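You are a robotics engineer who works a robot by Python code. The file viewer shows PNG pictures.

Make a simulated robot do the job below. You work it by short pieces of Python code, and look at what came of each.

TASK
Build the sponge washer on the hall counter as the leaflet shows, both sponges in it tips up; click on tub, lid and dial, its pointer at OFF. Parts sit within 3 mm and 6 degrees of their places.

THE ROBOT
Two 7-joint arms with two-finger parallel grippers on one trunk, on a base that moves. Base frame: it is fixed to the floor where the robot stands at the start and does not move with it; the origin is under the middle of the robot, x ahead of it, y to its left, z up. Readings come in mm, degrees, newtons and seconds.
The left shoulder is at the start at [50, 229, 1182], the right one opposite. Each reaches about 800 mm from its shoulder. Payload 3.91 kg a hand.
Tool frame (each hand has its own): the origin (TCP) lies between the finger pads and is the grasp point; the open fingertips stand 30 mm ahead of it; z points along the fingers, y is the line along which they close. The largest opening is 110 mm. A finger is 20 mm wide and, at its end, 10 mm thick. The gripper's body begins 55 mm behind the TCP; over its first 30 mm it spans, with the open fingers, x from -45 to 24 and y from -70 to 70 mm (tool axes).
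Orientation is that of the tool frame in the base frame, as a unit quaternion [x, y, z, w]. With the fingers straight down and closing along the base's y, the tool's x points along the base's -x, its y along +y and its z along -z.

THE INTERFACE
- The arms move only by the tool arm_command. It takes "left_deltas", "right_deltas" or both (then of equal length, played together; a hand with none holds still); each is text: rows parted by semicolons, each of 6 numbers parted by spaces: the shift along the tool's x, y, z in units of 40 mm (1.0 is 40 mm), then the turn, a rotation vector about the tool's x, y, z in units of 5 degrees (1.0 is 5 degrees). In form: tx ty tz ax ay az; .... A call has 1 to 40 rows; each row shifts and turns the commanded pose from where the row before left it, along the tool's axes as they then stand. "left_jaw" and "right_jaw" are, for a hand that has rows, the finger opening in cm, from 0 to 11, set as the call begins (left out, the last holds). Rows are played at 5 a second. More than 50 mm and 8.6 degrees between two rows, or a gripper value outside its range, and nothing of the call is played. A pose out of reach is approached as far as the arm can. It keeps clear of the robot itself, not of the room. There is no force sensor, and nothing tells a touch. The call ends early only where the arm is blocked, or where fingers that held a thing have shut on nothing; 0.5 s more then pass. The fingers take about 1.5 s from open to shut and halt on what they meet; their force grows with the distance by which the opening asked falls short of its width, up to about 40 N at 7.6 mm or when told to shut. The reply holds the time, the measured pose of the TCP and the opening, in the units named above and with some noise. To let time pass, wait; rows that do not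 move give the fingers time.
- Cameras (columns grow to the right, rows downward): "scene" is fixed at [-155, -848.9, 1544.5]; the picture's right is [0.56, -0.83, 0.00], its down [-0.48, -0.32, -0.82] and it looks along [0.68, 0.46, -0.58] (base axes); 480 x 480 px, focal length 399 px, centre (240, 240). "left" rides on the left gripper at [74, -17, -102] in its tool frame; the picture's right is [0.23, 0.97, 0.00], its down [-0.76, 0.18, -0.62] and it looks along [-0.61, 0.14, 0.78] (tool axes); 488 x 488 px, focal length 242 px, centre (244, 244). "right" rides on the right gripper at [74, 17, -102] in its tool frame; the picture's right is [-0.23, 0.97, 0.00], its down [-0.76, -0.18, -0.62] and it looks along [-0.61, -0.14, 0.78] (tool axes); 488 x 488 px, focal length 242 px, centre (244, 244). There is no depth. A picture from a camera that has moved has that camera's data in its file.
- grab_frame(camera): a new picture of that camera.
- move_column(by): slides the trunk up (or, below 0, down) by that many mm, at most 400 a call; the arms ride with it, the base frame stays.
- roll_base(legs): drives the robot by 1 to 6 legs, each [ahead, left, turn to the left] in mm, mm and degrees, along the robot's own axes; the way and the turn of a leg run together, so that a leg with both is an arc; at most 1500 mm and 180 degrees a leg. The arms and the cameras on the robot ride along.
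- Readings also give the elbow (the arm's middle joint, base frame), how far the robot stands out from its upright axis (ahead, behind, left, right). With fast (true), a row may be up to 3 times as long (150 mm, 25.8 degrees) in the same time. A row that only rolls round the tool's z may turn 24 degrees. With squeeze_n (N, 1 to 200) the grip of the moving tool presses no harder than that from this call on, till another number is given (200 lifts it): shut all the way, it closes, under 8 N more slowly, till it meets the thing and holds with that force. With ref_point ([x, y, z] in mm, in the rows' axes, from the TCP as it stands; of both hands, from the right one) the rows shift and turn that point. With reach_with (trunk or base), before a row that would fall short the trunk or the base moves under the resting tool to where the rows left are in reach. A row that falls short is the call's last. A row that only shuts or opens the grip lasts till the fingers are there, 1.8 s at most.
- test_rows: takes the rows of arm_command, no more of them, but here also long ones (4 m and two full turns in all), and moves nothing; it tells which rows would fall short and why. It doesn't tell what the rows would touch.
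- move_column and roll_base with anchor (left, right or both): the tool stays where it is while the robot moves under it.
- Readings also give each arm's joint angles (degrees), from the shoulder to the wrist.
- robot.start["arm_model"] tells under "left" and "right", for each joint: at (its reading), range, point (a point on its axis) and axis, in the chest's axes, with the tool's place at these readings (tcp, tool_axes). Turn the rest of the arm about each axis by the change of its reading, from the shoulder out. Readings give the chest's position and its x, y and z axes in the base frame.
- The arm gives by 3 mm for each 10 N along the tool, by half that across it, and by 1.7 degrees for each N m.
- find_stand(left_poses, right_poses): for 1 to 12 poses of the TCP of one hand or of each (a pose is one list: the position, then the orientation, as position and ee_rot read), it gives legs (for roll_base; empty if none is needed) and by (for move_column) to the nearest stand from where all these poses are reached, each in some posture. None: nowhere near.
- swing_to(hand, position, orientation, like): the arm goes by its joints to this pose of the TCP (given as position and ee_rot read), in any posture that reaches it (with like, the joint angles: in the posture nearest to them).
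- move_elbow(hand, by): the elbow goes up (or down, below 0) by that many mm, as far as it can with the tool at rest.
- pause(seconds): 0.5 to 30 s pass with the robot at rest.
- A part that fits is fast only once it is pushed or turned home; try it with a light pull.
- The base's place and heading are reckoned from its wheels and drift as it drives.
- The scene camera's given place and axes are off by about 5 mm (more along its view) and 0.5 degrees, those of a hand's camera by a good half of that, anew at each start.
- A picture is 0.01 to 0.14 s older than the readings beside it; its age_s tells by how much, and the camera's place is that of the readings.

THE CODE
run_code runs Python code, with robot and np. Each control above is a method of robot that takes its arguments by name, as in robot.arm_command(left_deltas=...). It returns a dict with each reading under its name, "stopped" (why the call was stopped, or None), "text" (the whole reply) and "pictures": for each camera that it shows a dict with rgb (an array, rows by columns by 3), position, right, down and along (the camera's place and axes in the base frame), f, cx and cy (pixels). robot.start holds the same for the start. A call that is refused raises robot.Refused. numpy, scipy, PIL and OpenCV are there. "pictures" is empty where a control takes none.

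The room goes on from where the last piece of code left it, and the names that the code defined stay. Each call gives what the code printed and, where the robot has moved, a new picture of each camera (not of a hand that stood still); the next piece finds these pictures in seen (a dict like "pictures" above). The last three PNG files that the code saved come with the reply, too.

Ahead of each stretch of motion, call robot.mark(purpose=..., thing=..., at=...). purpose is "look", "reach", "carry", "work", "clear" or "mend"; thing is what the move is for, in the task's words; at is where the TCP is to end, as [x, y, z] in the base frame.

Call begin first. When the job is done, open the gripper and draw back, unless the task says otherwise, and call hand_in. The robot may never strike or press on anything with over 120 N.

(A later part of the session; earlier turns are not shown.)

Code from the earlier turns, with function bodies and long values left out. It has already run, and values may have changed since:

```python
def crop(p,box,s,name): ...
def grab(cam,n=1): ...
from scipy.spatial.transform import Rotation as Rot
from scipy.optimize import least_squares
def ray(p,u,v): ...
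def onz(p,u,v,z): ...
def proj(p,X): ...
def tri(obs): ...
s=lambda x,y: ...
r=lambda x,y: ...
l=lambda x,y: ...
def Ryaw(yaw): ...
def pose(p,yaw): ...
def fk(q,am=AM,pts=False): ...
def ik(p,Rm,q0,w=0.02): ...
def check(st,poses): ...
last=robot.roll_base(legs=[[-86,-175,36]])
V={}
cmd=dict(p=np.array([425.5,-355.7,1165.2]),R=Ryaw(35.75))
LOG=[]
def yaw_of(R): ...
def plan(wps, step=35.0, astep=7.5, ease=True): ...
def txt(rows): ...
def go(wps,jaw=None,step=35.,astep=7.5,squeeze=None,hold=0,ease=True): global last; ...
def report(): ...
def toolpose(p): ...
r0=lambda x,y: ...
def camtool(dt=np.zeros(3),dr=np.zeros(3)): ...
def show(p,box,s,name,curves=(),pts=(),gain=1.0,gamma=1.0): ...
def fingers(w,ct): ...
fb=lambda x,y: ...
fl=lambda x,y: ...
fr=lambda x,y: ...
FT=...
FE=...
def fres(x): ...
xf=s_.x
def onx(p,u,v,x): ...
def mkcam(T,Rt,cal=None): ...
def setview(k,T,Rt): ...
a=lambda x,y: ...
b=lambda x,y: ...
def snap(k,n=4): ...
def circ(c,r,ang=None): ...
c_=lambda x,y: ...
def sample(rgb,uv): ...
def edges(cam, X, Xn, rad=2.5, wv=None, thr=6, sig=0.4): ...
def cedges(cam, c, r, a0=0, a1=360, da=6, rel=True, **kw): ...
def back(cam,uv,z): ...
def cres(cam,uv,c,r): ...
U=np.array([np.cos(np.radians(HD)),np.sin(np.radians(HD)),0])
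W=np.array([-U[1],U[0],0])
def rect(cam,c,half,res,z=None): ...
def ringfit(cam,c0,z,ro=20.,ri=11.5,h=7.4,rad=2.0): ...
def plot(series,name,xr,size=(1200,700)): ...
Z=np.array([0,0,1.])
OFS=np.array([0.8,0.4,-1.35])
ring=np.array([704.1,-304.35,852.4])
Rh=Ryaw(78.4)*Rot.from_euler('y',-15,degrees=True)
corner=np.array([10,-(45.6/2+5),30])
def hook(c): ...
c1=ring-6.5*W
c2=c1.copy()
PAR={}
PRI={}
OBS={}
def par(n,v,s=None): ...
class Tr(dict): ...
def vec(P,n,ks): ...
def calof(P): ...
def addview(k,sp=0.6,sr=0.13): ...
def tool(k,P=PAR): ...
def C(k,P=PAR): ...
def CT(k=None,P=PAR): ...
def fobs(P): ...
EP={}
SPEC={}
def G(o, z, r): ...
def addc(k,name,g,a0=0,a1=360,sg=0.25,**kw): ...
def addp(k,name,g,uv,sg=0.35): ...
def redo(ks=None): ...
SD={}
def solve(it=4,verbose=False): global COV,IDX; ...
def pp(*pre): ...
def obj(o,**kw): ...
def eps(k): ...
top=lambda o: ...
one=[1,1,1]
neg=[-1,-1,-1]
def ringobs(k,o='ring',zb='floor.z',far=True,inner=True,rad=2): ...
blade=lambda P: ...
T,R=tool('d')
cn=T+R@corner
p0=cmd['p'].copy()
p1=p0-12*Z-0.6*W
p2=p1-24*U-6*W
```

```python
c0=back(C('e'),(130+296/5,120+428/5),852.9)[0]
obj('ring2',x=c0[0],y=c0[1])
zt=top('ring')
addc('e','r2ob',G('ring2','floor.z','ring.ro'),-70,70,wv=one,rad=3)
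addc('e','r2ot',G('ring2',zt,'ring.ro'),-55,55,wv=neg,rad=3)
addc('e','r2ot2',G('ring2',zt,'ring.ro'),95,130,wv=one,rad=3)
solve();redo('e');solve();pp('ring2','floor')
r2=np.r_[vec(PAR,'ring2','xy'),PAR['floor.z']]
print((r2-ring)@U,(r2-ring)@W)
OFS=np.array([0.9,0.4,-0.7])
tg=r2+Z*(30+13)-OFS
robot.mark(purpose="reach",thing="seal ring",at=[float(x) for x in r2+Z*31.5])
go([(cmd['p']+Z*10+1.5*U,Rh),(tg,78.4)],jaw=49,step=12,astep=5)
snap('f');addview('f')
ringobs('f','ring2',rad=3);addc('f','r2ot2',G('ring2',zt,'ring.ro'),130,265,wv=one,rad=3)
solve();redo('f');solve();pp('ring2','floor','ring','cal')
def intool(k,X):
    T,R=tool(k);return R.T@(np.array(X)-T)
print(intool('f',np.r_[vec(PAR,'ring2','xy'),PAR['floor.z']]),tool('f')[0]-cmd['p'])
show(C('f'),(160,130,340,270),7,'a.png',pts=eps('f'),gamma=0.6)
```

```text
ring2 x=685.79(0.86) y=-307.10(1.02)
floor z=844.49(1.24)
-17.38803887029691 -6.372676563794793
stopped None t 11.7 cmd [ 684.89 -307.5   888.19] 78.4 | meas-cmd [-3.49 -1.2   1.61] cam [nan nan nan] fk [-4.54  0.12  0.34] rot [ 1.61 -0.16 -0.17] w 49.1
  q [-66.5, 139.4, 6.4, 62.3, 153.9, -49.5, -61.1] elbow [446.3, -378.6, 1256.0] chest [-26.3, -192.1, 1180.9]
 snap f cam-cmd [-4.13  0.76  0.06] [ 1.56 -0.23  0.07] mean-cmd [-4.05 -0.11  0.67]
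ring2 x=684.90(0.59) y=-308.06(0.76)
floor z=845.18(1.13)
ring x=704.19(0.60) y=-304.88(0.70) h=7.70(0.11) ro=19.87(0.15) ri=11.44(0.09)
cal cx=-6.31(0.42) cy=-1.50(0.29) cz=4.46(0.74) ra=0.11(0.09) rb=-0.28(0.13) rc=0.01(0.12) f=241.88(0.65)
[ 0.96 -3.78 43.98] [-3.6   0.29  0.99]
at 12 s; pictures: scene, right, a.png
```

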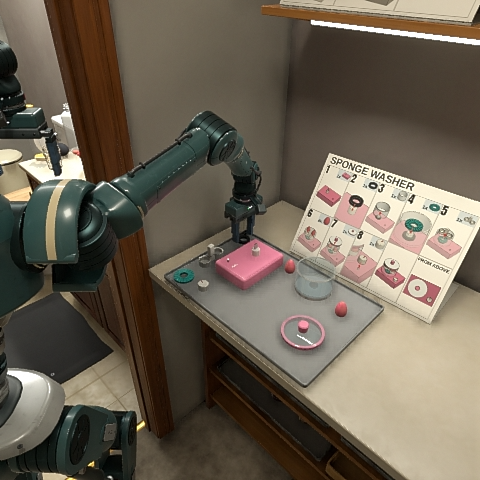

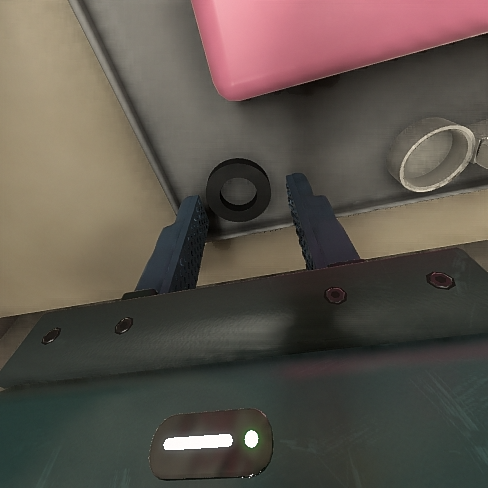

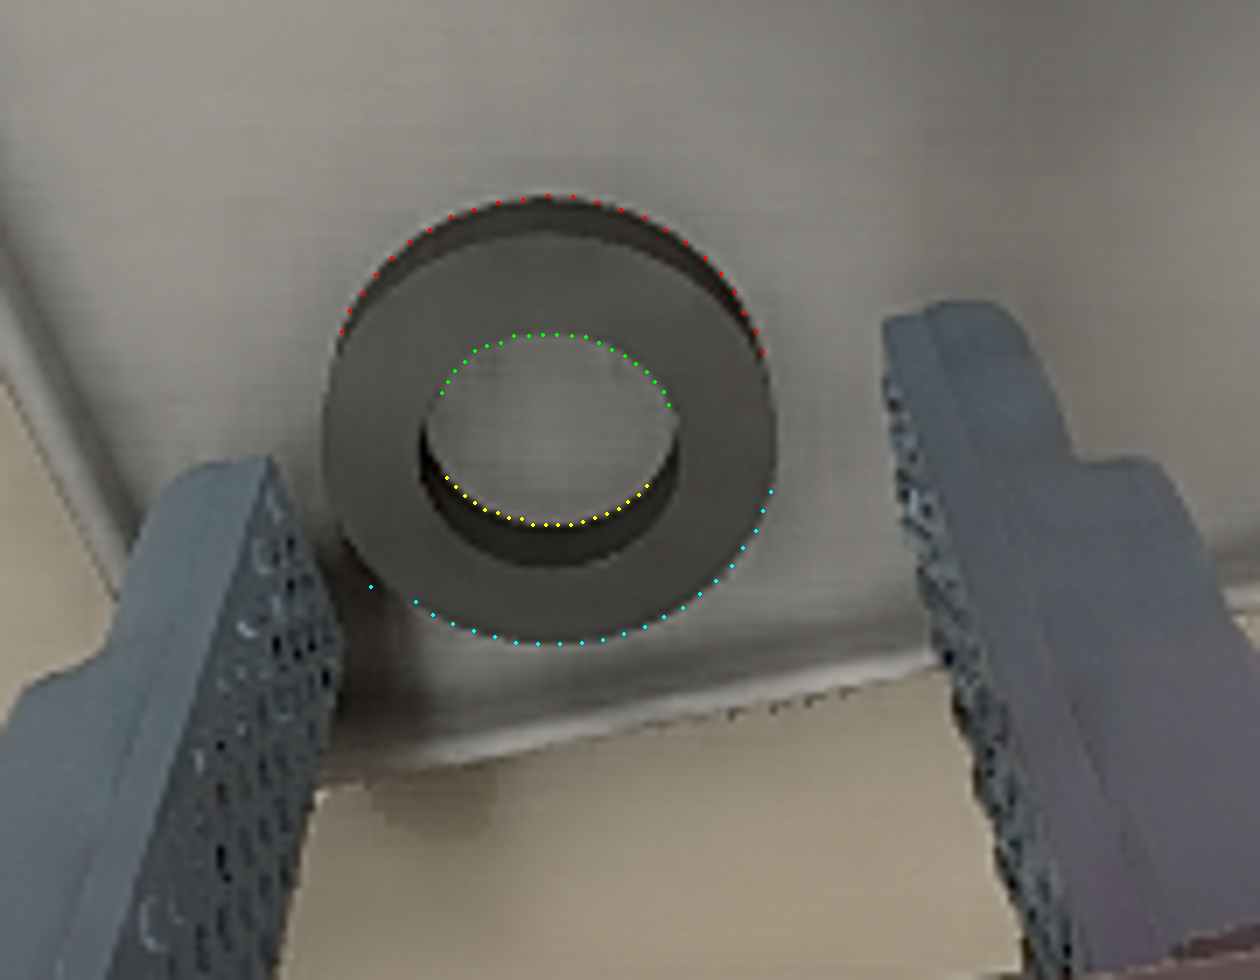

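```python
print(last['text'])
print(robot.test_rows(right_deltas=txt(plan([(cmd['p']-12*Z,78.4)])[0]))['text'])
print(robot.test_rows(right_deltas='0 0 0 0 0 0')['text'])
sv=dict(cmd)
T,R=tool('f');cmd['p']=T;cmd['R']=Rot.from_matrix(R)
print(robot.test_rows(right_deltas=txt(plan([([684.9,-308.1,877],78.4)])[0]))['text'])
cmd.update(sv)
```

```text
clock: 11.7
left_position: [234.4, -66.1, 1207.3]
left_ee_rot: [-0.306, 0.952, 0.0, -0.001]
left_gripper_width: 109.9
left_joint angles: [110.4, 3.4, -67.8, 100.0, -64.6, 107.9, -75.3]
left_elbow: [116.1, 192.7, 1295.8]
right_position: [681.4, -308.7, 889.8]
right_ee_rot: [-0.631, 0.776, 0.01, 0.01]
right_gripper_width: 49.1
right_joint angles: [-66.5, 139.4, 6.4, 62.3, 153.9, -49.5, -61.1]
right_elbow: [446.3, -378.6, 1256.0]
right hand out of reach, approached as far as the arm can: row 5 (row 5: joint 1 at its end (1 is at the shoulder); short by 5.0 mm and 2.0 degrees)
right joints allow a turn about the tool's z of: [230.0, -110.0]
trunk travel left (down, up): [-402.0, 101.0]
robot x, y, heading: [-27.6, -192.0, 35.4]
stands out: [561.0, 295.0, 295.0, 566.0]
chest position: [-26.3, -192.1, 1180.9]
chest axes: [[0.8123, 0.5832, 0.0001], [-0.5832, 0.8123, 0.0002], [0.0, -0.0002, 1.0]]
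right hand would fall short: row 1 (row 1: joint 1, 5 at its end (1 is at the shoulder); short by 9.0 mm and 0.0 degrees; another posture of the arm reaches the last pose; with reach_with the robot looks for a place from which the rows are in reach)
every row is in reach
right hand would fall short: row 1 (row 1: joint 1, 5 at its end (1 is at the shoulder); short by 11.0 mm and 1.0 degrees; another posture of the arm reaches the last pose; with reach_with the robot looks for a place from which the rows are in reach)
at 12 s; pictures: scene
```

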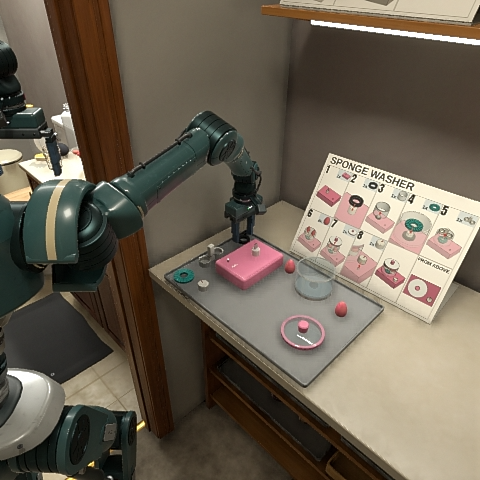

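```python
def check2(dz,poses,q=None):
    Rb=np.array(last['chest axes']).T;c=np.array(last['chest position'])+[0,0,dz]
    q=np.array(last['right_joint angles']) if q is None else np.array(q)
    for P in poses:
        p=Rb.T@(np.array(P[:3])-c);Rm=Rb.T@Rot.from_quat(P[3:]).as_matrix()
        T,Rt=fk(q);dr=Rot.from_matrix(Rm@Rt.T).as_rotvec()
        for a_ in np.linspace(0,1,5)[1:]:
            q,e=ik(T+(p-T)*a_,Rot.from_rotvec(dr*a_).as_matrix()@Rt,q)
        print(np.round(P[:3]),np.round(q),round(e,1),'elbow',np.round(Rb@fk(q,pts=True)[2][3]+c))
poses=[pose((685,-308,876),78),pose((685,-308,960),78),pose((602,-402,915),70),pose((610,-580,905),60),pose((602,-402,1000),70),pose((452,-268,876),78),pose((602,-402,925),78),pose((553,-283,895),78),pose((620,-500,885),0),pose((602,-402,1020),-11),pose((548,-678,885),-11),pose((442,-628,890),0),pose((602,-402,1020),0),pose((447,-339,878),-60),pose((530,-359,918),120)]
for dz in(-50,): print(dz);check2(dz,poses)
```

```text
-50
[ 685. -308.  876.] [-61. 144.  -1.  62. 160. -53. -63.] 0.0 elbow [ 441. -366. 1232.]
[ 685. -308.  960.] [-50. 144.  -2.  64. 157. -62. -61.] 0.0 elbow [ 421. -378. 1276.]
[ 602. -402.  915.] [-33. 138. -22.  91. 152. -44. -57.] 0.0 elbow [ 385. -443. 1309.]
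[ 610. -580.  905.] [-24. 121. -38.  72. 152. -53. -70.] 0.0 elbow [ 367. -525. 1263.]
[ 602. -402. 1000.] [-22. 143. -25.  90. 155. -55. -59.] 0.0 elbow [ 349. -442. 1348.]
[ 452. -268.  876.] [-35. 144.  -5. 124. 116. -29.  -8.] 0.0 elbow [ 384. -405. 1325.]
[ 602. -402.  925.] [-24. 123. -11.  91. 126. -56. -49.] 0.0 elbow [ 371. -513. 1272.]
[ 553. -283.  895.] [-38. 135.   1. 103. 126. -44. -29.] 0.0 elbow [ 399. -437. 1292.]
[ 620. -500.  885.] [-32. 123. -25.  78. 145. -49.   4.] 0.0 elbow [ 384. -504. 1261.]
[ 602. -402. 1020.] [-20. 143. -25.  89. 154. -58.  23.] 0.0 elbow [ 342. -446. 1353.]
[ 548. -678.  885.] [ -2. 116. -63.  71. 151. -51. -12.] 0.0 elbow [ 326. -574. 1249.]
[ 442. -628.  890.] [  7. 131. -77. 104. 149. -34. -19.] 0.0 elbow [ 275. -560. 1321.]
[ 602. -402. 1020.] [-20. 144. -25.  89. 156. -58.  11.] 0.0 elbow [ 342. -443. 1355.]
[ 447. -339.  878.] [-27. 144. -22. 127. 122. -22. 114.] 0.0 elbow [ 362. -427. 1342.]
[ 530. -359.  918.] [-12. 114. -11. 110. 107. -61. -69.] 0.0 elbow [ 349. -554. 1248.]
at 12 s; pictures: none, as the robot has not moved
```

```python
robot.mark(purpose="reach",thing="seal ring",at=[684.9,-308.1,877])
last=robot.move_column(by=-70,anchor='right')
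print(last['text']);report()
snap('g');addview('g')
ringobs('g','ring2',rad=3);addc('g','r2ot2',G('ring2',zt,'ring.ro'),150,265,wv=one,rad=3)
solve();redo('g');solve();pp('ring2','floor')
print(intool('g',np.r_[vec(PAR,'ring2','xy'),PAR['floor.z']]),tool('g')[0]-cmd['p'])
def sync(k):
    T,R=tool(k);cmd['p']=T.copy();cmd['R']=Rot.from_matrix(R)
sync('g')
print(robot.test_rows(right_deltas=txt(plan([([684.9,-308.1,876],78.4),([684.9,-308.1,930],78.4),((602,-402,965),70),((602,-402,915),70)],step=10)[0]))['text'])
```

```text
clock: 13.4
left_position: [234.3, -67.8, 1136.7]
left_ee_rot: [-0.306, 0.952, 0.0, -0.001]
left_gripper_width: 109.9
left_joint angles: [110.4, 3.4, -67.8, 100.0, -64.7, 107.9, -75.2]
left_elbow: [115.9, 188.0, 1225.1]
right_position: [681.0, -308.5, 890.2]
right_ee_rot: [-0.632, 0.775, 0.01, 0.01]
right_gripper_width: 49.1
right_joint angles: [-55.2, 139.9, 2.6, 65.9, 152.5, -55.5, -59.8]
right_elbow: [430.1, -387.7, 1233.0]
trunk travel left (down, up): [-332.0, 171.0]
robot x, y, heading: [-27.6, -192.0, 35.4]
stands out: [561.0, 295.0, 295.0, 565.0]
chest position: [-26.8, -192.0, 1112.0]
chest axes: [[0.8123, 0.5833, 0.0001], [-0.5833, 0.8123, 0.0], [-0.0001, -0.0001, 1.0]]
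stopped None t 13.4 cmd [ 684.89 -307.5   888.19] 78.4 | meas-cmd [-3.89 -1.    2.01] cam [nan nan nan] fk [-5.02  0.03  1.13] rot [ 1.61 -0.16 -0.01] w 49.1
  q [-55.2, 139.9, 2.6, 65.9, 152.5, -55.5, -59.8] elbow [430.1, -387.7, 1233.0] chest [-26.8, -192.0, 1112.0]
 snap g cam-cmd [-4.62  1.02  0.54] [ 1.52 -0.27  0.12] mean-cmd [-4.51  0.02  1.23]
ring2 x=684.62(0.49) y=-308.41(0.68)
floor z=845.38(1.10)
[ 1.39 -4.15 44.23] [-4.16  0.43  1.44]
every row is in reach
at 13 s; pictures: scene, left
```

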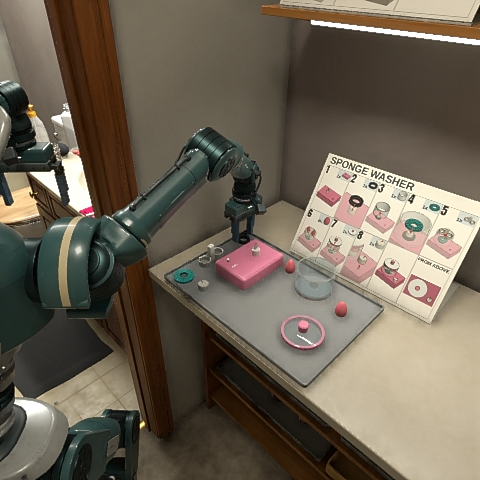

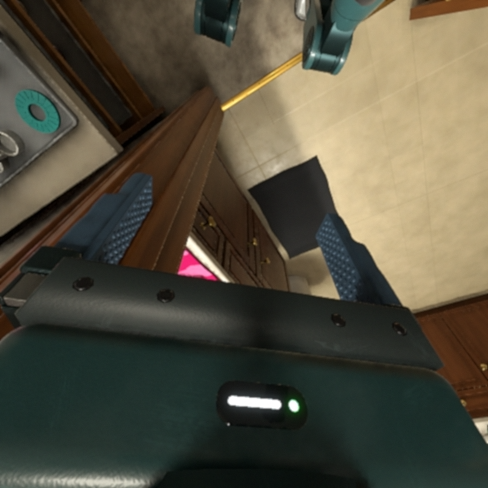

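```python
def extra():
    for l_ in last['text'].split('\n'):
        if not l_.startswith(('clock','left_','right_','trunk','robot x','stands','chest','right joints allow')): print('  !!',l_)
_rep=report
def report():
    _rep();extra();return last
go([((684.6,-308.4,885.5),78.4)],step=4,ease=False)
L=LOG[-1];e=(L['m']+L['mk'])/2-L['cp']
if np.abs(e).max()<2:
    go([((684.6,-308.4,877),78.4)],step=5)
    snap('h');addview('h')
    ringobs('h','ring2',rad=3);addc('h','r2ot2',G('ring2',zt,'ring.ro'),150,250,wv=one,rad=3)
    solve();redo('h');solve();pp('ring2','floor')
    print(intool('h',np.r_[vec(PAR,'ring2','xy'),PAR['floor.z']]),tool('h')[0]-cmd['p'])
    show(C('h'),(160,130,340,270),7,'a.png',pts=eps('h'),gamma=0.6)
```

```text
stopped None t 14.1 cmd [ 684.6 -308.4  885.5] 78.4 | meas-cmd [ 0.   0.8 -1.3] cam [nan nan nan] fk [-1.13  0.3  -1.63] rot [ 0.7  -0.32 -0.01] w 49.1
  q [-57.1, 138.6, 6.0, 64.3, 148.7, -56.7, -58.0] elbow [434.7, -392.6, 1223.0] chest [-26.7, -192.0, 1111.8]
stopped None t 14.9 cmd [ 684.6 -308.4  877. ] 78.4 | meas-cmd [-0.5  0.2  0. ] cam [nan nan nan] fk [-1.05 -0.12 -1.35] rot [ 0.7  -0.32 -0.01] w 49.1
  q [-58.6, 136.9, 9.2, 64.0, 145.2, -56.9, -56.3] elbow [439.5, -397.0, 1211.5] chest [-26.7, -192.0, 1111.5]
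 snap h cam-cmd [ 0.04  0.44 -0.4 ] [ 0.73 -0.37 -0.04] mean-cmd [-0.5   0.18 -0.58]
res {('h', 'ring2it'): np.float64(1.8)}
ring2 x=684.42(0.43) y=-308.50(0.63)
floor z=845.55(1.07)
[ 0.69  0.04 30.7 ] [-0.1   0.3  -0.75]
at 15 s; pictures: scene, right, a.png
```

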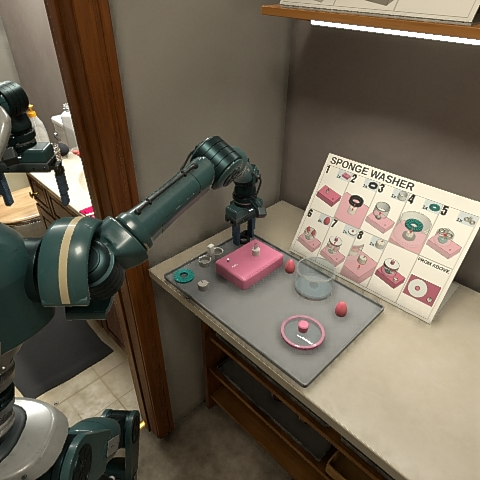

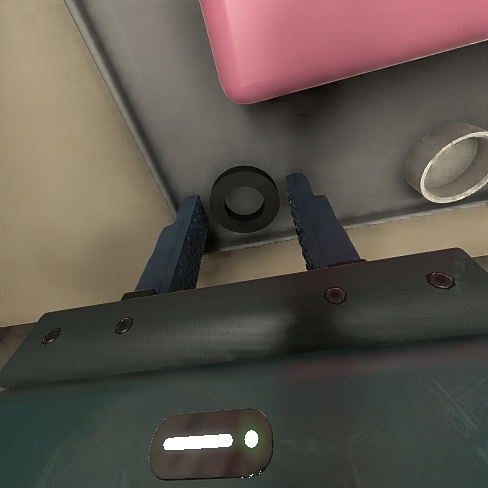

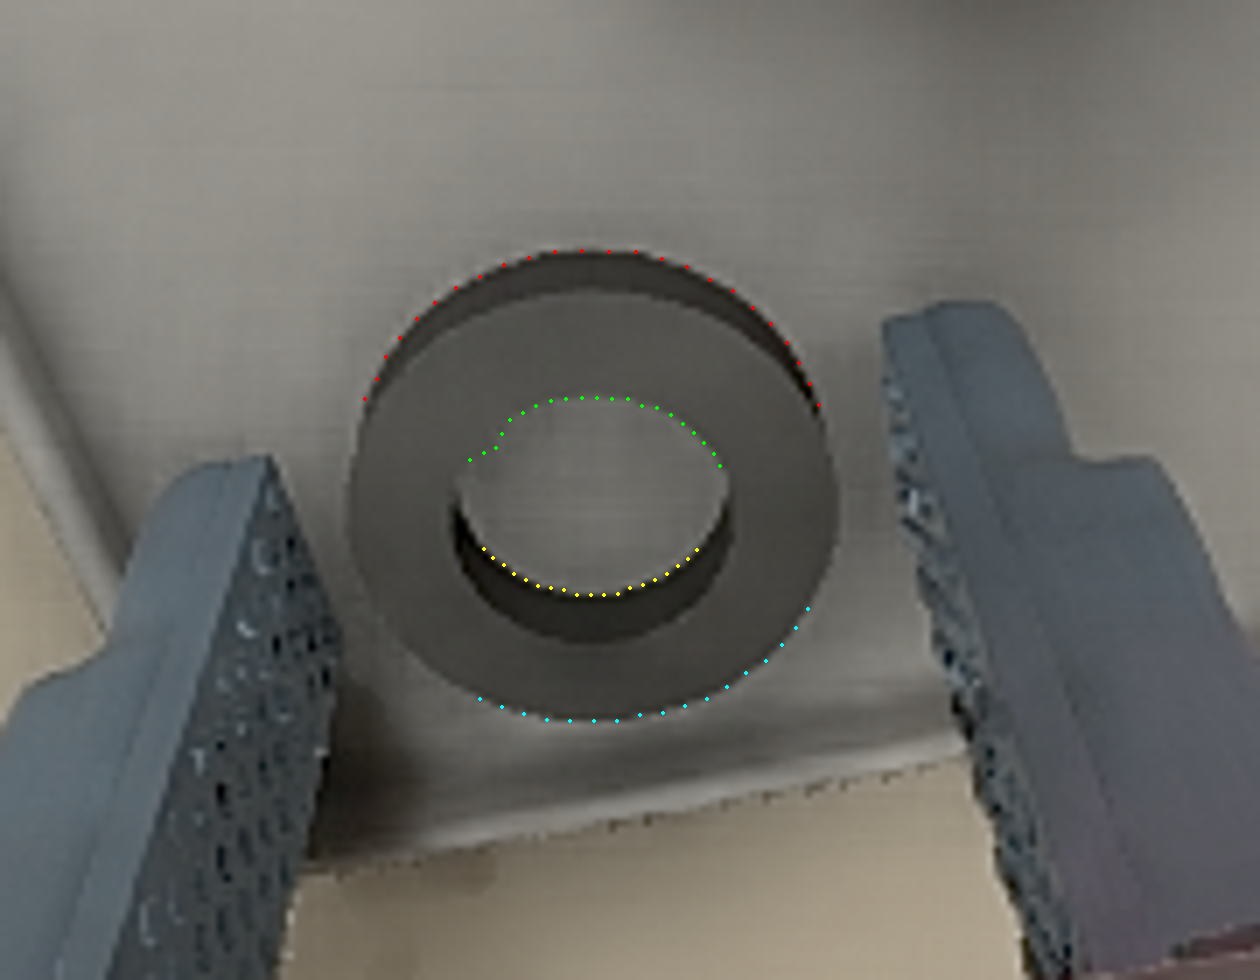

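```python
def grip(jaw,squeeze=None):
    global last
    kw=dict(right_deltas='0 0 0 0 0 0',right_jaw=jaw/10)
    if squeeze: kw['squeeze_n']=squeeze
    last=robot.arm_command(**kw);return report()
grip(0,15)
if 35<last['right_gripper_width']<42:
    robot.mark(purpose="carry",thing="seal ring",at=[601.5,-402.4,917])
    cmd['R']=Rot.from_rotvec(np.radians([0.5,-0.2,0]))*cmd['R']
    go([((680,-313,915),78),((640,-360,956),74),((601.5,-402.4,954),70)],step=30)
    snap('i');addview('i')
    show(C('i'),(100,60,440,300),4,'a.png',gamma=0.7)
```

```text
stopped None t 16.4 cmd [ 684.6 -308.4  877. ] 78.4 | meas-cmd [-0.6  0.1  0.1] cam [nan nan nan] fk [-1.31  0.32 -0.93] rot [ 0.7  -0.32 -0.01] w 39.5
  q [-58.5, 136.9, 9.2, 64.1, 145.2, -56.9, -56.3] elbow [439.8, -400.1, 1212.2] chest [-26.7, -192.0, 1111.5]
stopped None t 18.8 cmd [ 601.5 -402.4  954. ] 70.0 | meas-cmd [-0.8  1.6 -1. ] cam [nan nan nan] fk [-1.09  0.93 -0.65] rot [-0.23  0.12  0.05] w 39.5
  q [-16.6, 123.0, -10.9, 90.7, 125.0, -64.1, -40.1] elbow [353.4, -522.6, 1262.0] chest [-26.7, -192.0, 1111.5]
 snap i cam-cmd [ 0.86  1.02 -1.25] [-0.14  0.   -0.08] mean-cmd [-0.34  1.18 -0.97]
at 19 s; pictures: scene, right, a.png
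```

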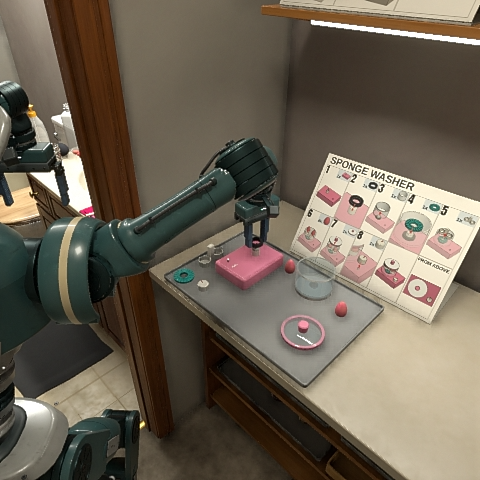

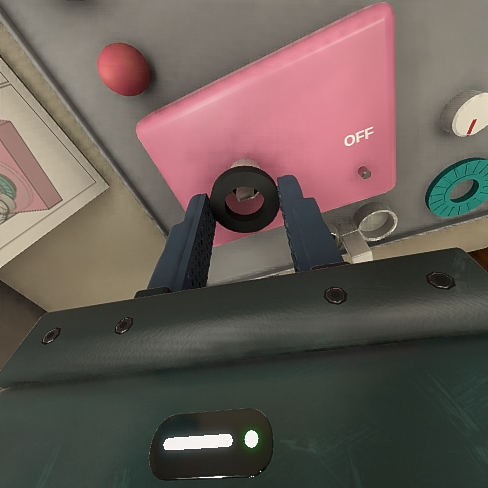

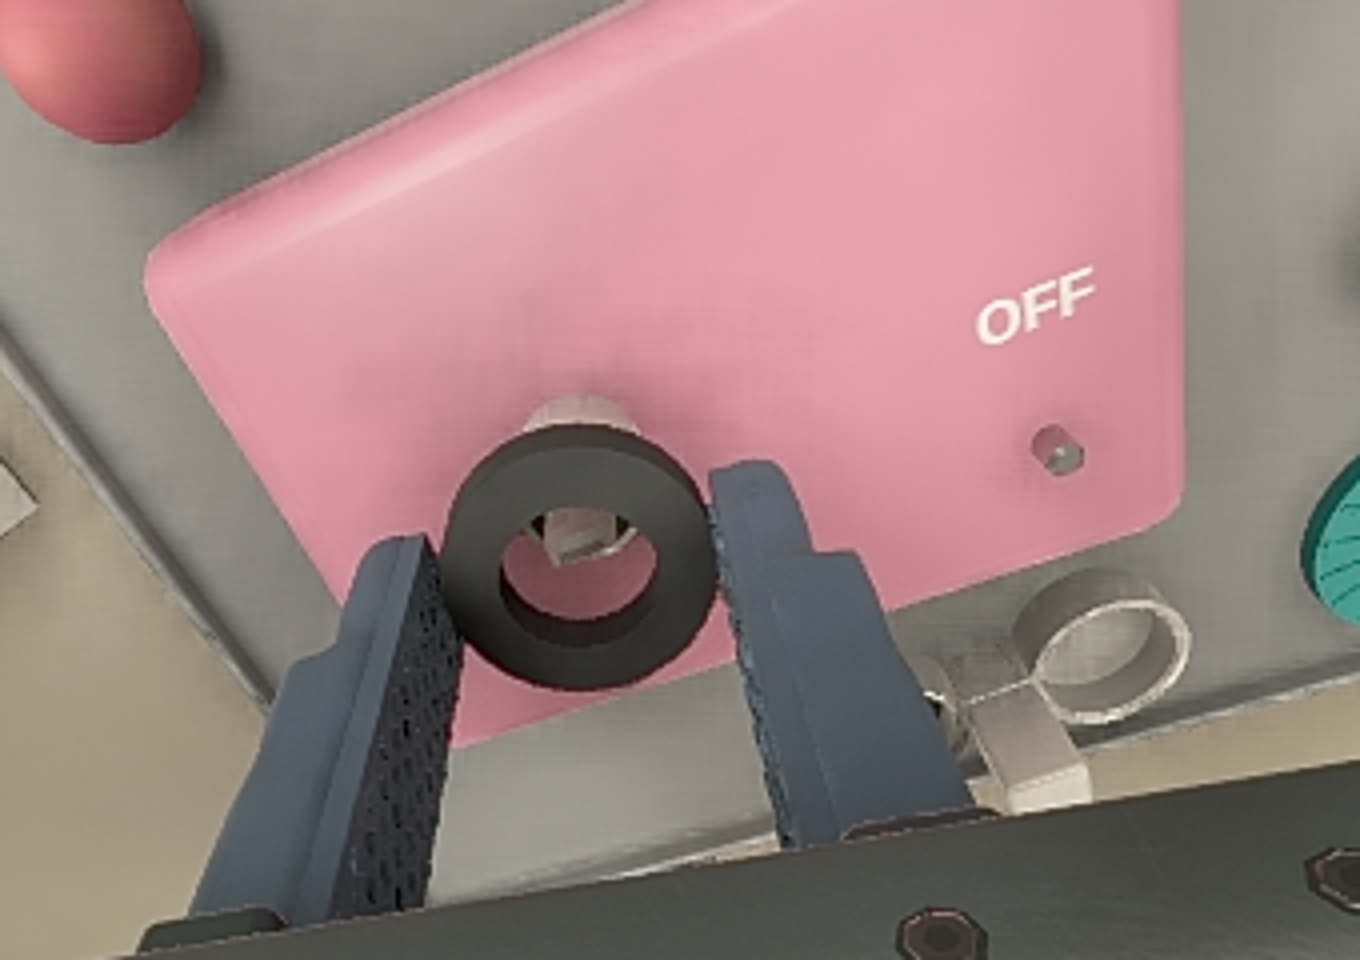

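```python
def offobs(k,o='off'):
    cam=C(k);c=vec(PAR,o,'xyz')
    for it in range(3):
        gu=np.arange(-12,12.01,.15);gw=np.arange(-7,7.01,.15)
        X=c+gu[:,None,None]*U+gw[None,:,None]*W
        I=sample(cam['rgb'],proj(cam,X));g=I.mean(2)
        bd=np.ones(g.shape,bool);bd[8:-8,8:-8]=False
        A=np.stack([np.ones(g.shape),gu[:,None]+0*g,gw[None]+0*g],-1)
        bg=A@np.linalg.lstsq(A[bd],g[bd],rcond=None)[0]
        w=np.clip(g-bg-0.2*(g-bg).max(),0,None);c=(X*w[...,None]).sum((0,1))/w.sum()
    addp(k,'off',o,proj(cam,c),0.2 if k!='a' else .35)
for k in 'abi': offobs(k)
addp('i','pin','pin',(100+1065/4,60+457/4))
addp('i','blade',blade,(100+581/4,60+552/4),.5)
solve()
PAR['disc.ro']=28;PAR['disc.ri']=11.5;PAR['disc.x']+=.7;PAR['dial.r']=13.6
teal=[1,-.3,0]
def discobs(k,rad=2.5,o='disc',zb='floor.z'):
    zt=lambda P:P[zb]+P['disc.h']
    addc(k,'dot',G(o,zt,'disc.ro'),100,260,wv=[2,-.5,0],rad=rad);addc(k,'dob',G(o,zb,'disc.ro'),-60,60,wv=one,rad=rad)
    addc(k,'dit',G(o,zt,'disc.ri'),-65,65,wv=[-2,1,.5],rad=rad);addc(k,'dib',G(o,zb,'disc.ri'),125,235,wv=neg,rad=rad)
def dialobs(k,rad=2.5):
    addc(k,'dial',G('dial',top('dial'),'dial.r'),0,360,wv=neg,rad=rad)
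obj('cup1',x=528.4,y=-280.4);obj('cup2',x=579.3,y=-286.4);obj('cup',h=15,ro=17.5,ri=15.5)
def cupobs(k,o,rad=2,a0=95,a1=265):
    addc(k,o+'o',G(o,top('cup'),'cup.ro'),a0,a1,wv=neg,rad=rad);addc(k,o+'i',G(o,top('cup'),'cup.ri'),-80,80,wv=one,rad=rad)
for k in 'abi': discobs(k);dialobs(k)
for k in 'bcde': cupobs(k,'cup2',3)
for k in 'bi': cupobs(k,'cup1',3)
addc('b','bosst',G('boss','boss.z','boss.r'),0,360,wv=[0,-2,-1],rad=2.5)
addc('i','bossb',G('boss','off.z','boss.r'),-50,50,wv=[1,-2,0],rad=2.5,thr=2)
addc('b','bossb',G('boss','off.z','boss.r'),-50,50,wv=[1,-2,0],rad=2.5,thr=2,sg=.5)
solve();redo();solve();redo();solve()
pp('cal','floor','boss','off','pin','disc','dial','cup1','cup2','cup','vi','vb')
show(C('i'),(200,80,488,270),5,'a.png',pts=eps('i'),gamma=0.7)
show(C('b'),(140,0,440,200),5,'b.png',pts=eps('b'),gamma=0.7)
# ring in the hand
def heldring(k,c0,ro,ri,h,wvo=one,wvi=neg,rad=2.5,farr=(130,230)):
    cam=CT(k);x=np.array(c0,float)
    for it in range(4):
        t=x-[0,0,h]
        E=[cedges(cam,x,ro,-65,65,wv=-np.array(wvo),rad=rad),cedges(cam,t,ro,*farr,wv=-np.array(wvo),rad=rad),cedges(cam,t,ri,-60,60,wv=-np.array(wvi),rad=rad),cedges(cam,x,ri,125,235,wv=-np.array(wvi),rad=rad)]
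        f=lambda x:np.r_[cres(cam,E[0],x,ro),cres(cam,E[1],x-[0,0,h],ro),cres(cam,E[2],x-[0,0,h],ri),cres(cam,E[3],x,ri),(x[2]-c0[2])*1.5]
        s_=least_squares(f,x,loss='soft_l1',f_scale=0.2);x=s_.x
    return x,s_.fun.std(),E
hr,e,E=heldring('i',[0.7,0,30.7],PAR['ring.ro'],PAR['ring.ri'],PAR['ring.h']);print(hr,e)
T,R=tool('i');print(T+R@hr,T-cmd['p'],R[:,2]*57.3)
```

```text
res {('a', 'blade'): np.float64(1.5)}
res {('a', 'blade'): np.float64(2.0), ('b', 'cup2o'): np.float64(1.7), ('c', 'cup2o'): np.float64(2.6), ('d', 'cup2o'): np.float64(2.9), ('i', 'cup1i'): np.float64(1.6), ('b', 'bossb'): np.float64(2.7)}
res {('a', 'blade'): np.float64(2.0), ('b', 'blade'): np.float64(1.6), ('c', 'cup2o'): np.float64(1.6), ('d', 'cup2o'): np.float64(2.0), ('b', 'bossb'): np.float64(2.5)}
res {('a', 'blade'): np.float64(2.0), ('b', 'blade'): np.float64(1.7), ('c', 'cup2o'): np.float64(1.7), ('d', 'cup2o'): np.float64(2.3), ('b', 'bossb'): np.float64(2.6)}
cal cx=-6.52(0.38) cy=-1.61(0.25) cz=4.21(0.67) ra=0.03(0.07) rb=-0.15(0.09) rc=0.02(0.11) f=242.25(0.56)
floor z=845.20(0.75)
boss x=599.83(0.42) y=-402.76(0.43) z=902.50(1.13) r=10.61(0.08) zb=922.36(0.98)
off x=526.04(0.39) y=-383.59(0.47) z=886.98(0.84)
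pin x=529.86(0.40) y=-359.26(0.51) z=893.03(0.92)
disc x=452.18(0.53) y=-268.79(0.59) h=5.57(0.24) ro=27.90(0.10) ri=11.23(0.09)
dial x=446.13(0.50) y=-339.57(0.55) h=14.46(0.34) r=13.86(0.06)
cup1 x=528.55(0.40) y=-280.86(0.51)
cup2 x=580.03(0.34) y=-286.05(0.48)
cup h=15.67(0.39) ro=17.64(0.07) ri=15.80(0.07)
vi x=-0.31(0.32) y=-0.67(0.34) z=0.26(0.39) a=0.12(0.10) b=0.03(0.10) c=-0.01(0.09)
vb x=-0.15(0.35) y=-0.81(0.36) z=0.35(0.39) a=-0.02(0.10) b=0.07(0.10) c=0.04(0.09)
[ 0.31  0.04 31.45] 0.4848604217601887
[ 600.66 -402.16  921.85] [-0.65  0.52 -0.71] [ -0.07   0.   -57.3 ]
at 19 s; pictures: a.png, b.png
```

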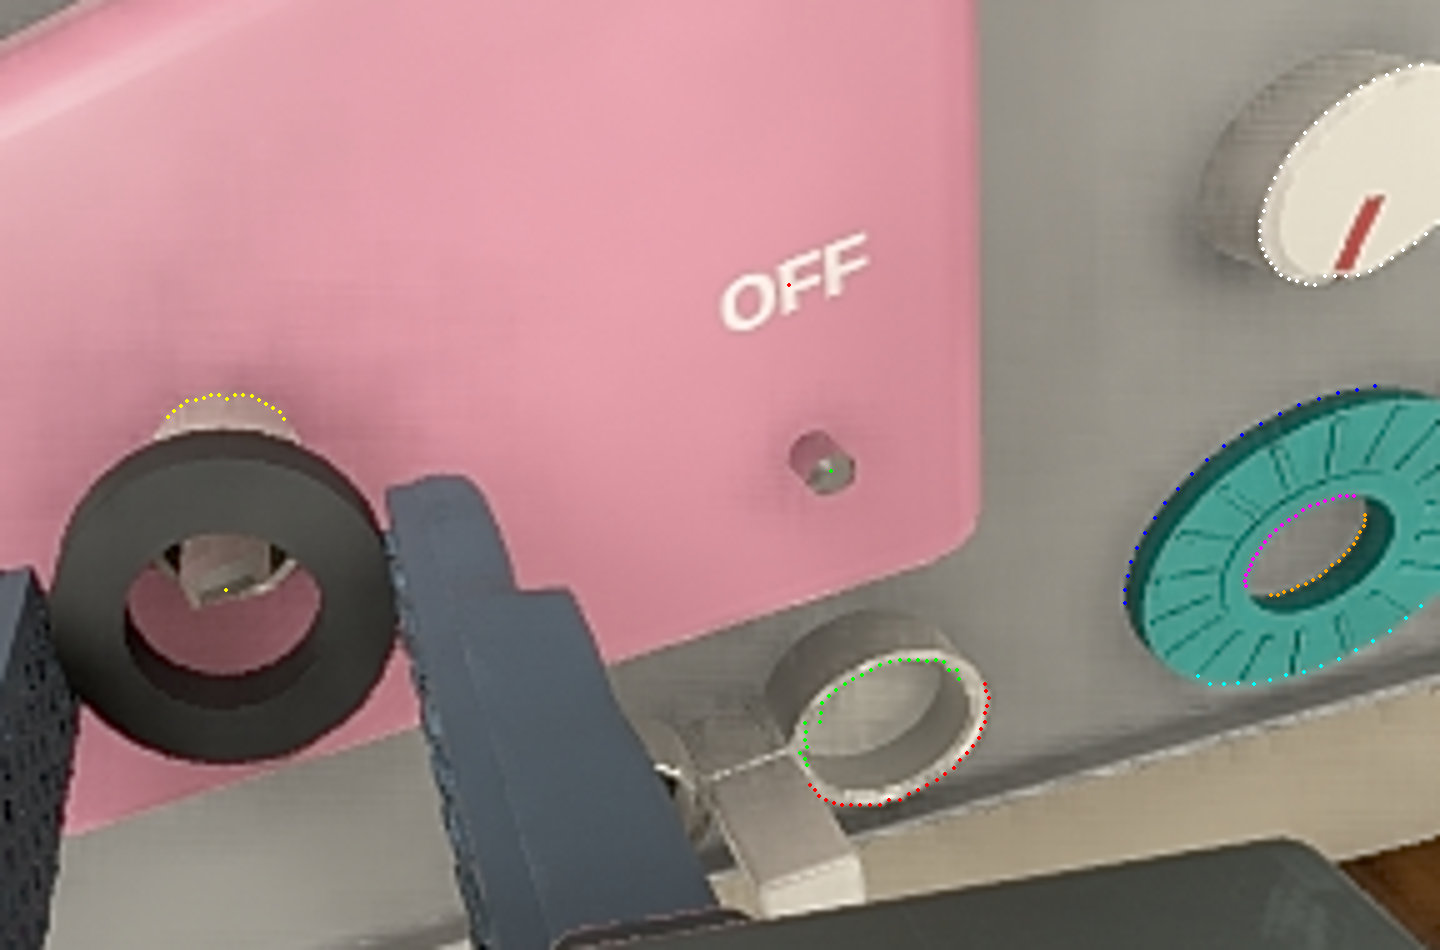

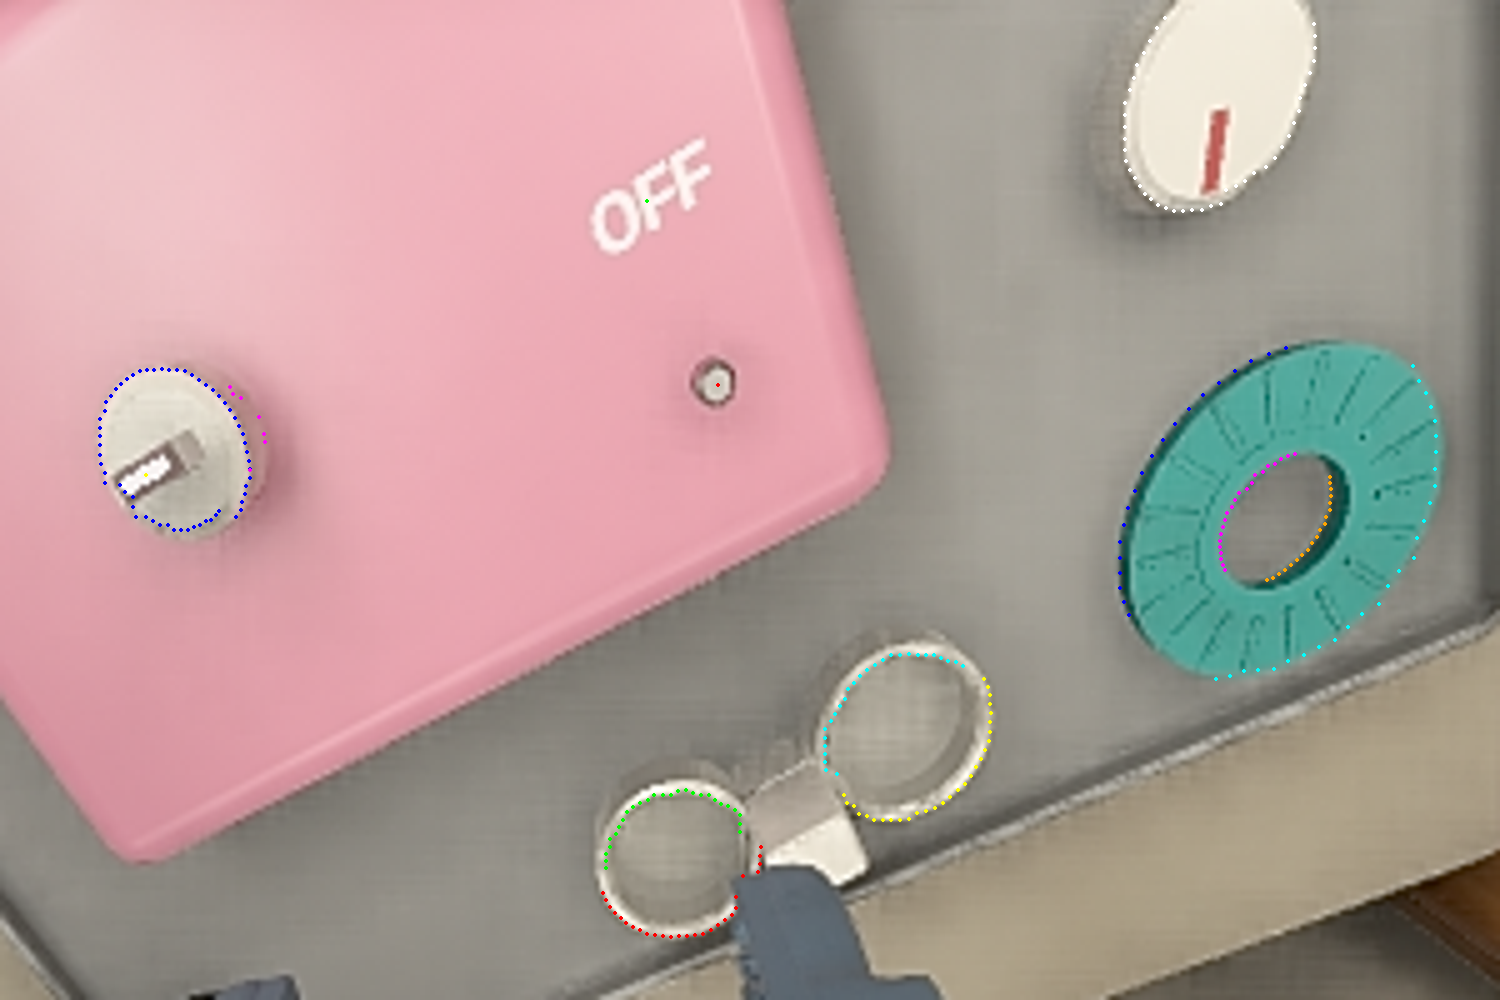

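```python
def drop(k,n):
    for D in(OBS,SPEC,EP): D.pop((k,n),None)
drop('b','bossb')
addc('b','bosst',G('boss','boss.z','boss.r'),70,290,wv=[2,-2,0],rad=2.5,sg=.4)
addc('b','bosst2',G('boss','boss.z','boss.r'),-70,130,wv=neg,rad=2.5)
addp('a','blade',blade,(55+983/8,190+203/8),.4)
solve();redo('b');solve();pp('boss','off','pin')
def circ3(c,n,r,ang):
    n=n/np.linalg.norm(n);e1=np.cross([0,1,0],n);e1/=np.linalg.norm(e1);e2=np.cross(n,e1);t=np.radians(ang)
    return c+r*(np.outer(np.cos(t),e1)+np.outer(np.sin(t),e2))
def xcam(cam,T,R):
    # camera expressed in an object frame (T,R)
    c=dict(cam);c['position']=R.T@(cam['position']-T)
    for a_ in('right','down','along'): c[a_]=R.T@cam[a_]
    return c
FL=np.diag([-1.,1,-1])
def opose(x): return x[:3],Rot.from_rotvec(np.radians([x[3],x[4],0])).as_matrix()
def fitbody(cam,x0,specs,sig=(5,5,1,3,3),rad=2.5,n=4):
    # specs: (z,r,a0,a1,wv) circles in an upright object frame ; x=(x,y,z,tiltx,tilty) in world
    x0=np.r_[x0,0,0][:5].astype(float);x=x0.copy()
    for it in range(n):
        oc=xcam(cam,*opose(x))
        E=[cedges(oc,np.array([0,0,z]),r,a0,a1,wv=wv,rad=rad if it<n-1 else min(rad,1.5)) for z,r,a0,a1,wv in specs]
        def f(x):
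            oc=xcam(cam,*opose(x))
            return np.concatenate([cres(oc,e,np.array([0,0,s[0]]),s[1])/.4 for e,s in zip(E,specs) if len(e)]+[(x-x0)/sig])
        s_=least_squares(f,x,loss='cauchy',f_scale=1);x=s_.x
    print('fit',x,'sd',np.sqrt(np.diag(np.linalg.inv(s_.jac.T@s_.jac))),'rms',round(np.median(np.abs(s_.fun))*.4*1.48,2),[len(e) for e in E])
    return x,E
ro,ri,h=vec(PAR,'ring',['ro','ri','h'])
ringspec=[(0,ro,-65,65,one),(h,ro,125,235,one),(h,ri,-60,60,neg),(0,ri,125,235,neg),(h,ri,125,235,[0,1,1])]
T,R=tool('i')
x,E=fitbody(C('i'),T+R@hr,ringspec)
cam=C('i')
show(cam,(195,145,295,245),10,'a.png',pts=E,gamma=0.6,curves=[proj(cam,circ(*G('boss','boss.z','boss.r')(PAR))),proj(cam,circ(*G('boss','off.z','boss.r')(PAR)))])
cam=C('b')
show(cam,(150,65,205,115),16,'b.png',pts=eps('b'),curves=[proj(cam,circ(*G('boss','boss.z','boss.r')(PAR))),proj(cam,circ(*G('boss','off.z','boss.r')(PAR)))])
```

```text
res {('c', 'cup2o'): np.float64(1.7), ('d', 'cup2o'): np.float64(2.3)}
res {('b', 'cup2o'): np.float64(1.7), ('c', 'cup2o'): np.float64(1.7), ('d', 'cup2o'): np.float64(2.3)}
boss x=600.08(0.42) y=-402.35(0.43) z=903.97(1.16) r=11.06(0.07) zb=922.16(0.94)
off x=526.00(0.39) y=-383.67(0.47) z=887.05(0.84)
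pin x=529.81(0.40) y=-359.33(0.51) z=893.12(0.92)
fit [ 600.44 -402.46  922.62   -1.05    0.86] sd [0.12 0.17 0.34 0.53 0.58] rms 0.17 [22, 19, 14, 19, 19]
at 19 s; pictures: a.png, b.png
```

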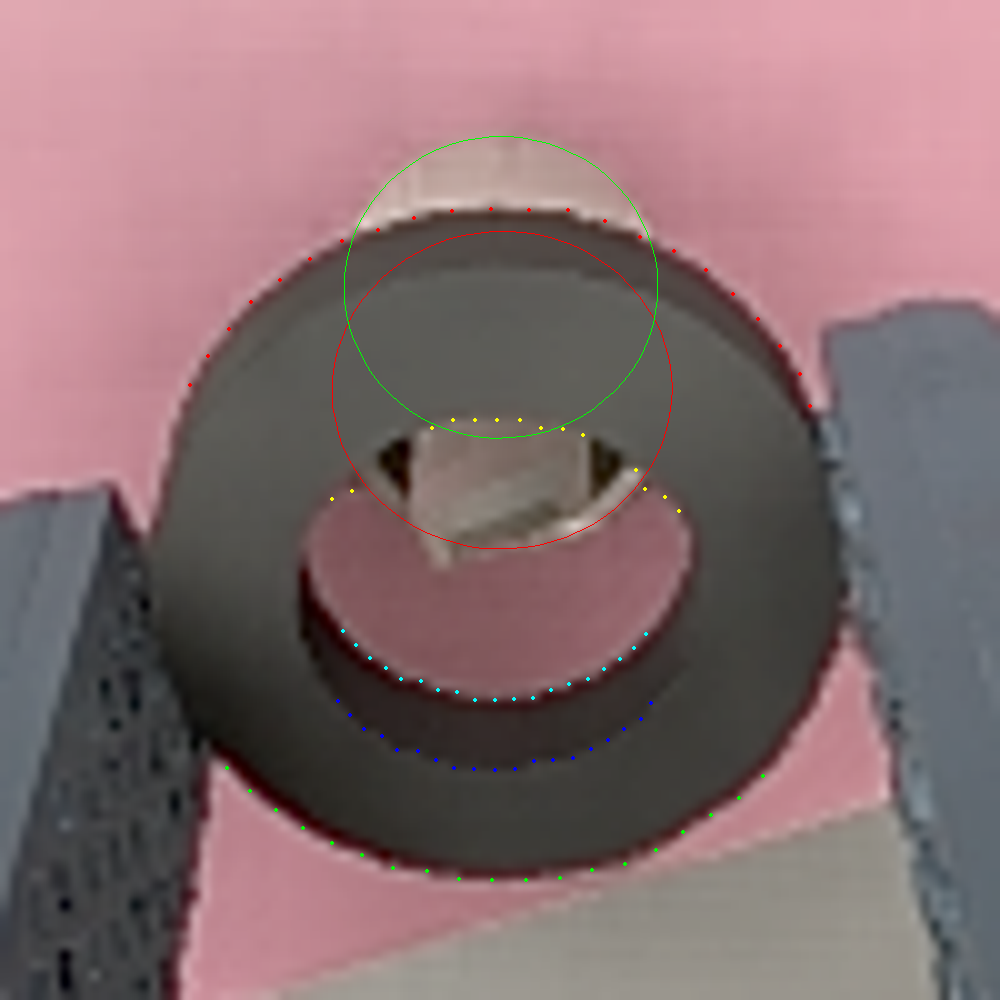

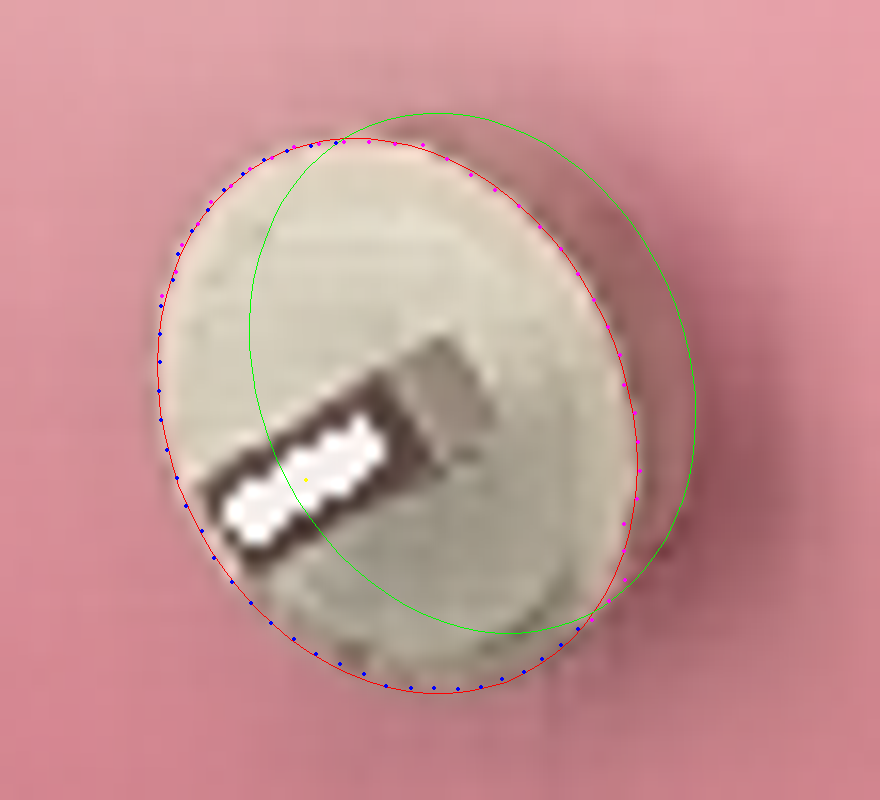

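```python
hr=intool('i',x[:3])
boss=lambda:np.r_[vec(PAR,'boss','xy'),0]
d=boss()-x[:3];d[2]=-14
go([(cmd['p']+d,70)],step=8)
snap('j');addview('j')
offobs('j');discobs('j');cupobs('j','cup1');solve();redo('j');offobs('j');solve()
T,R=tool('j');x,E=fitbody(C('j'),T+R@hr,ringspec);pp('boss','off');print(T-cmd['p'])
cam=C('j')
show(cam,(195,145,295,245),10,'a.png',pts=E,gamma=0.6,curves=[proj(cam,circ(*G('boss','boss.z','boss.r')(PAR)))])
```

```text
stopped None t 19.7 cmd [ 601.14 -402.29  940.  ] 70.0 | meas-cmd [-0.34  1.19 -1.1 ] cam [nan nan nan] fk [-1.37  0.84 -0.97] rot [-0.25 -0.04  0.05] w 39.5
  q [-18.3, 122.0, -10.5, 91.0, 123.9, -62.6, -39.5] elbow [356.8, -522.7, 1257.4] chest [-26.7, -192.0, 1111.5]
 snap j cam-cmd [-1.18 -0.2   0.41] [-0.16  0.16 -0.05] mean-cmd [-0.96  0.61 -0.55]
res {('b', 'cup2o'): np.float64(1.7), ('c', 'cup2o'): np.float64(1.7), ('d', 'cup2o'): np.float64(2.3)}
res {('b', 'cup2o'): np.float64(1.7), ('c', 'cup2o'): np.float64(1.7), ('d', 'cup2o'): np.float64(2.3)}
fit [ 600.31 -402.72  908.97   -1.14    0.24] sd [0.12 0.16 0.32 0.52 0.57] rms 0.15 [22, 19, 16, 16, 19]
boss x=599.88(0.39) y=-402.29(0.41) z=904.07(1.14) r=11.05(0.07) zb=922.21(0.91)
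off x=525.88(0.37) y=-383.56(0.45) z=887.16(0.80)
[-0.49  0.24 -0.26]
at 20 s; pictures: scene, right, a.png
```

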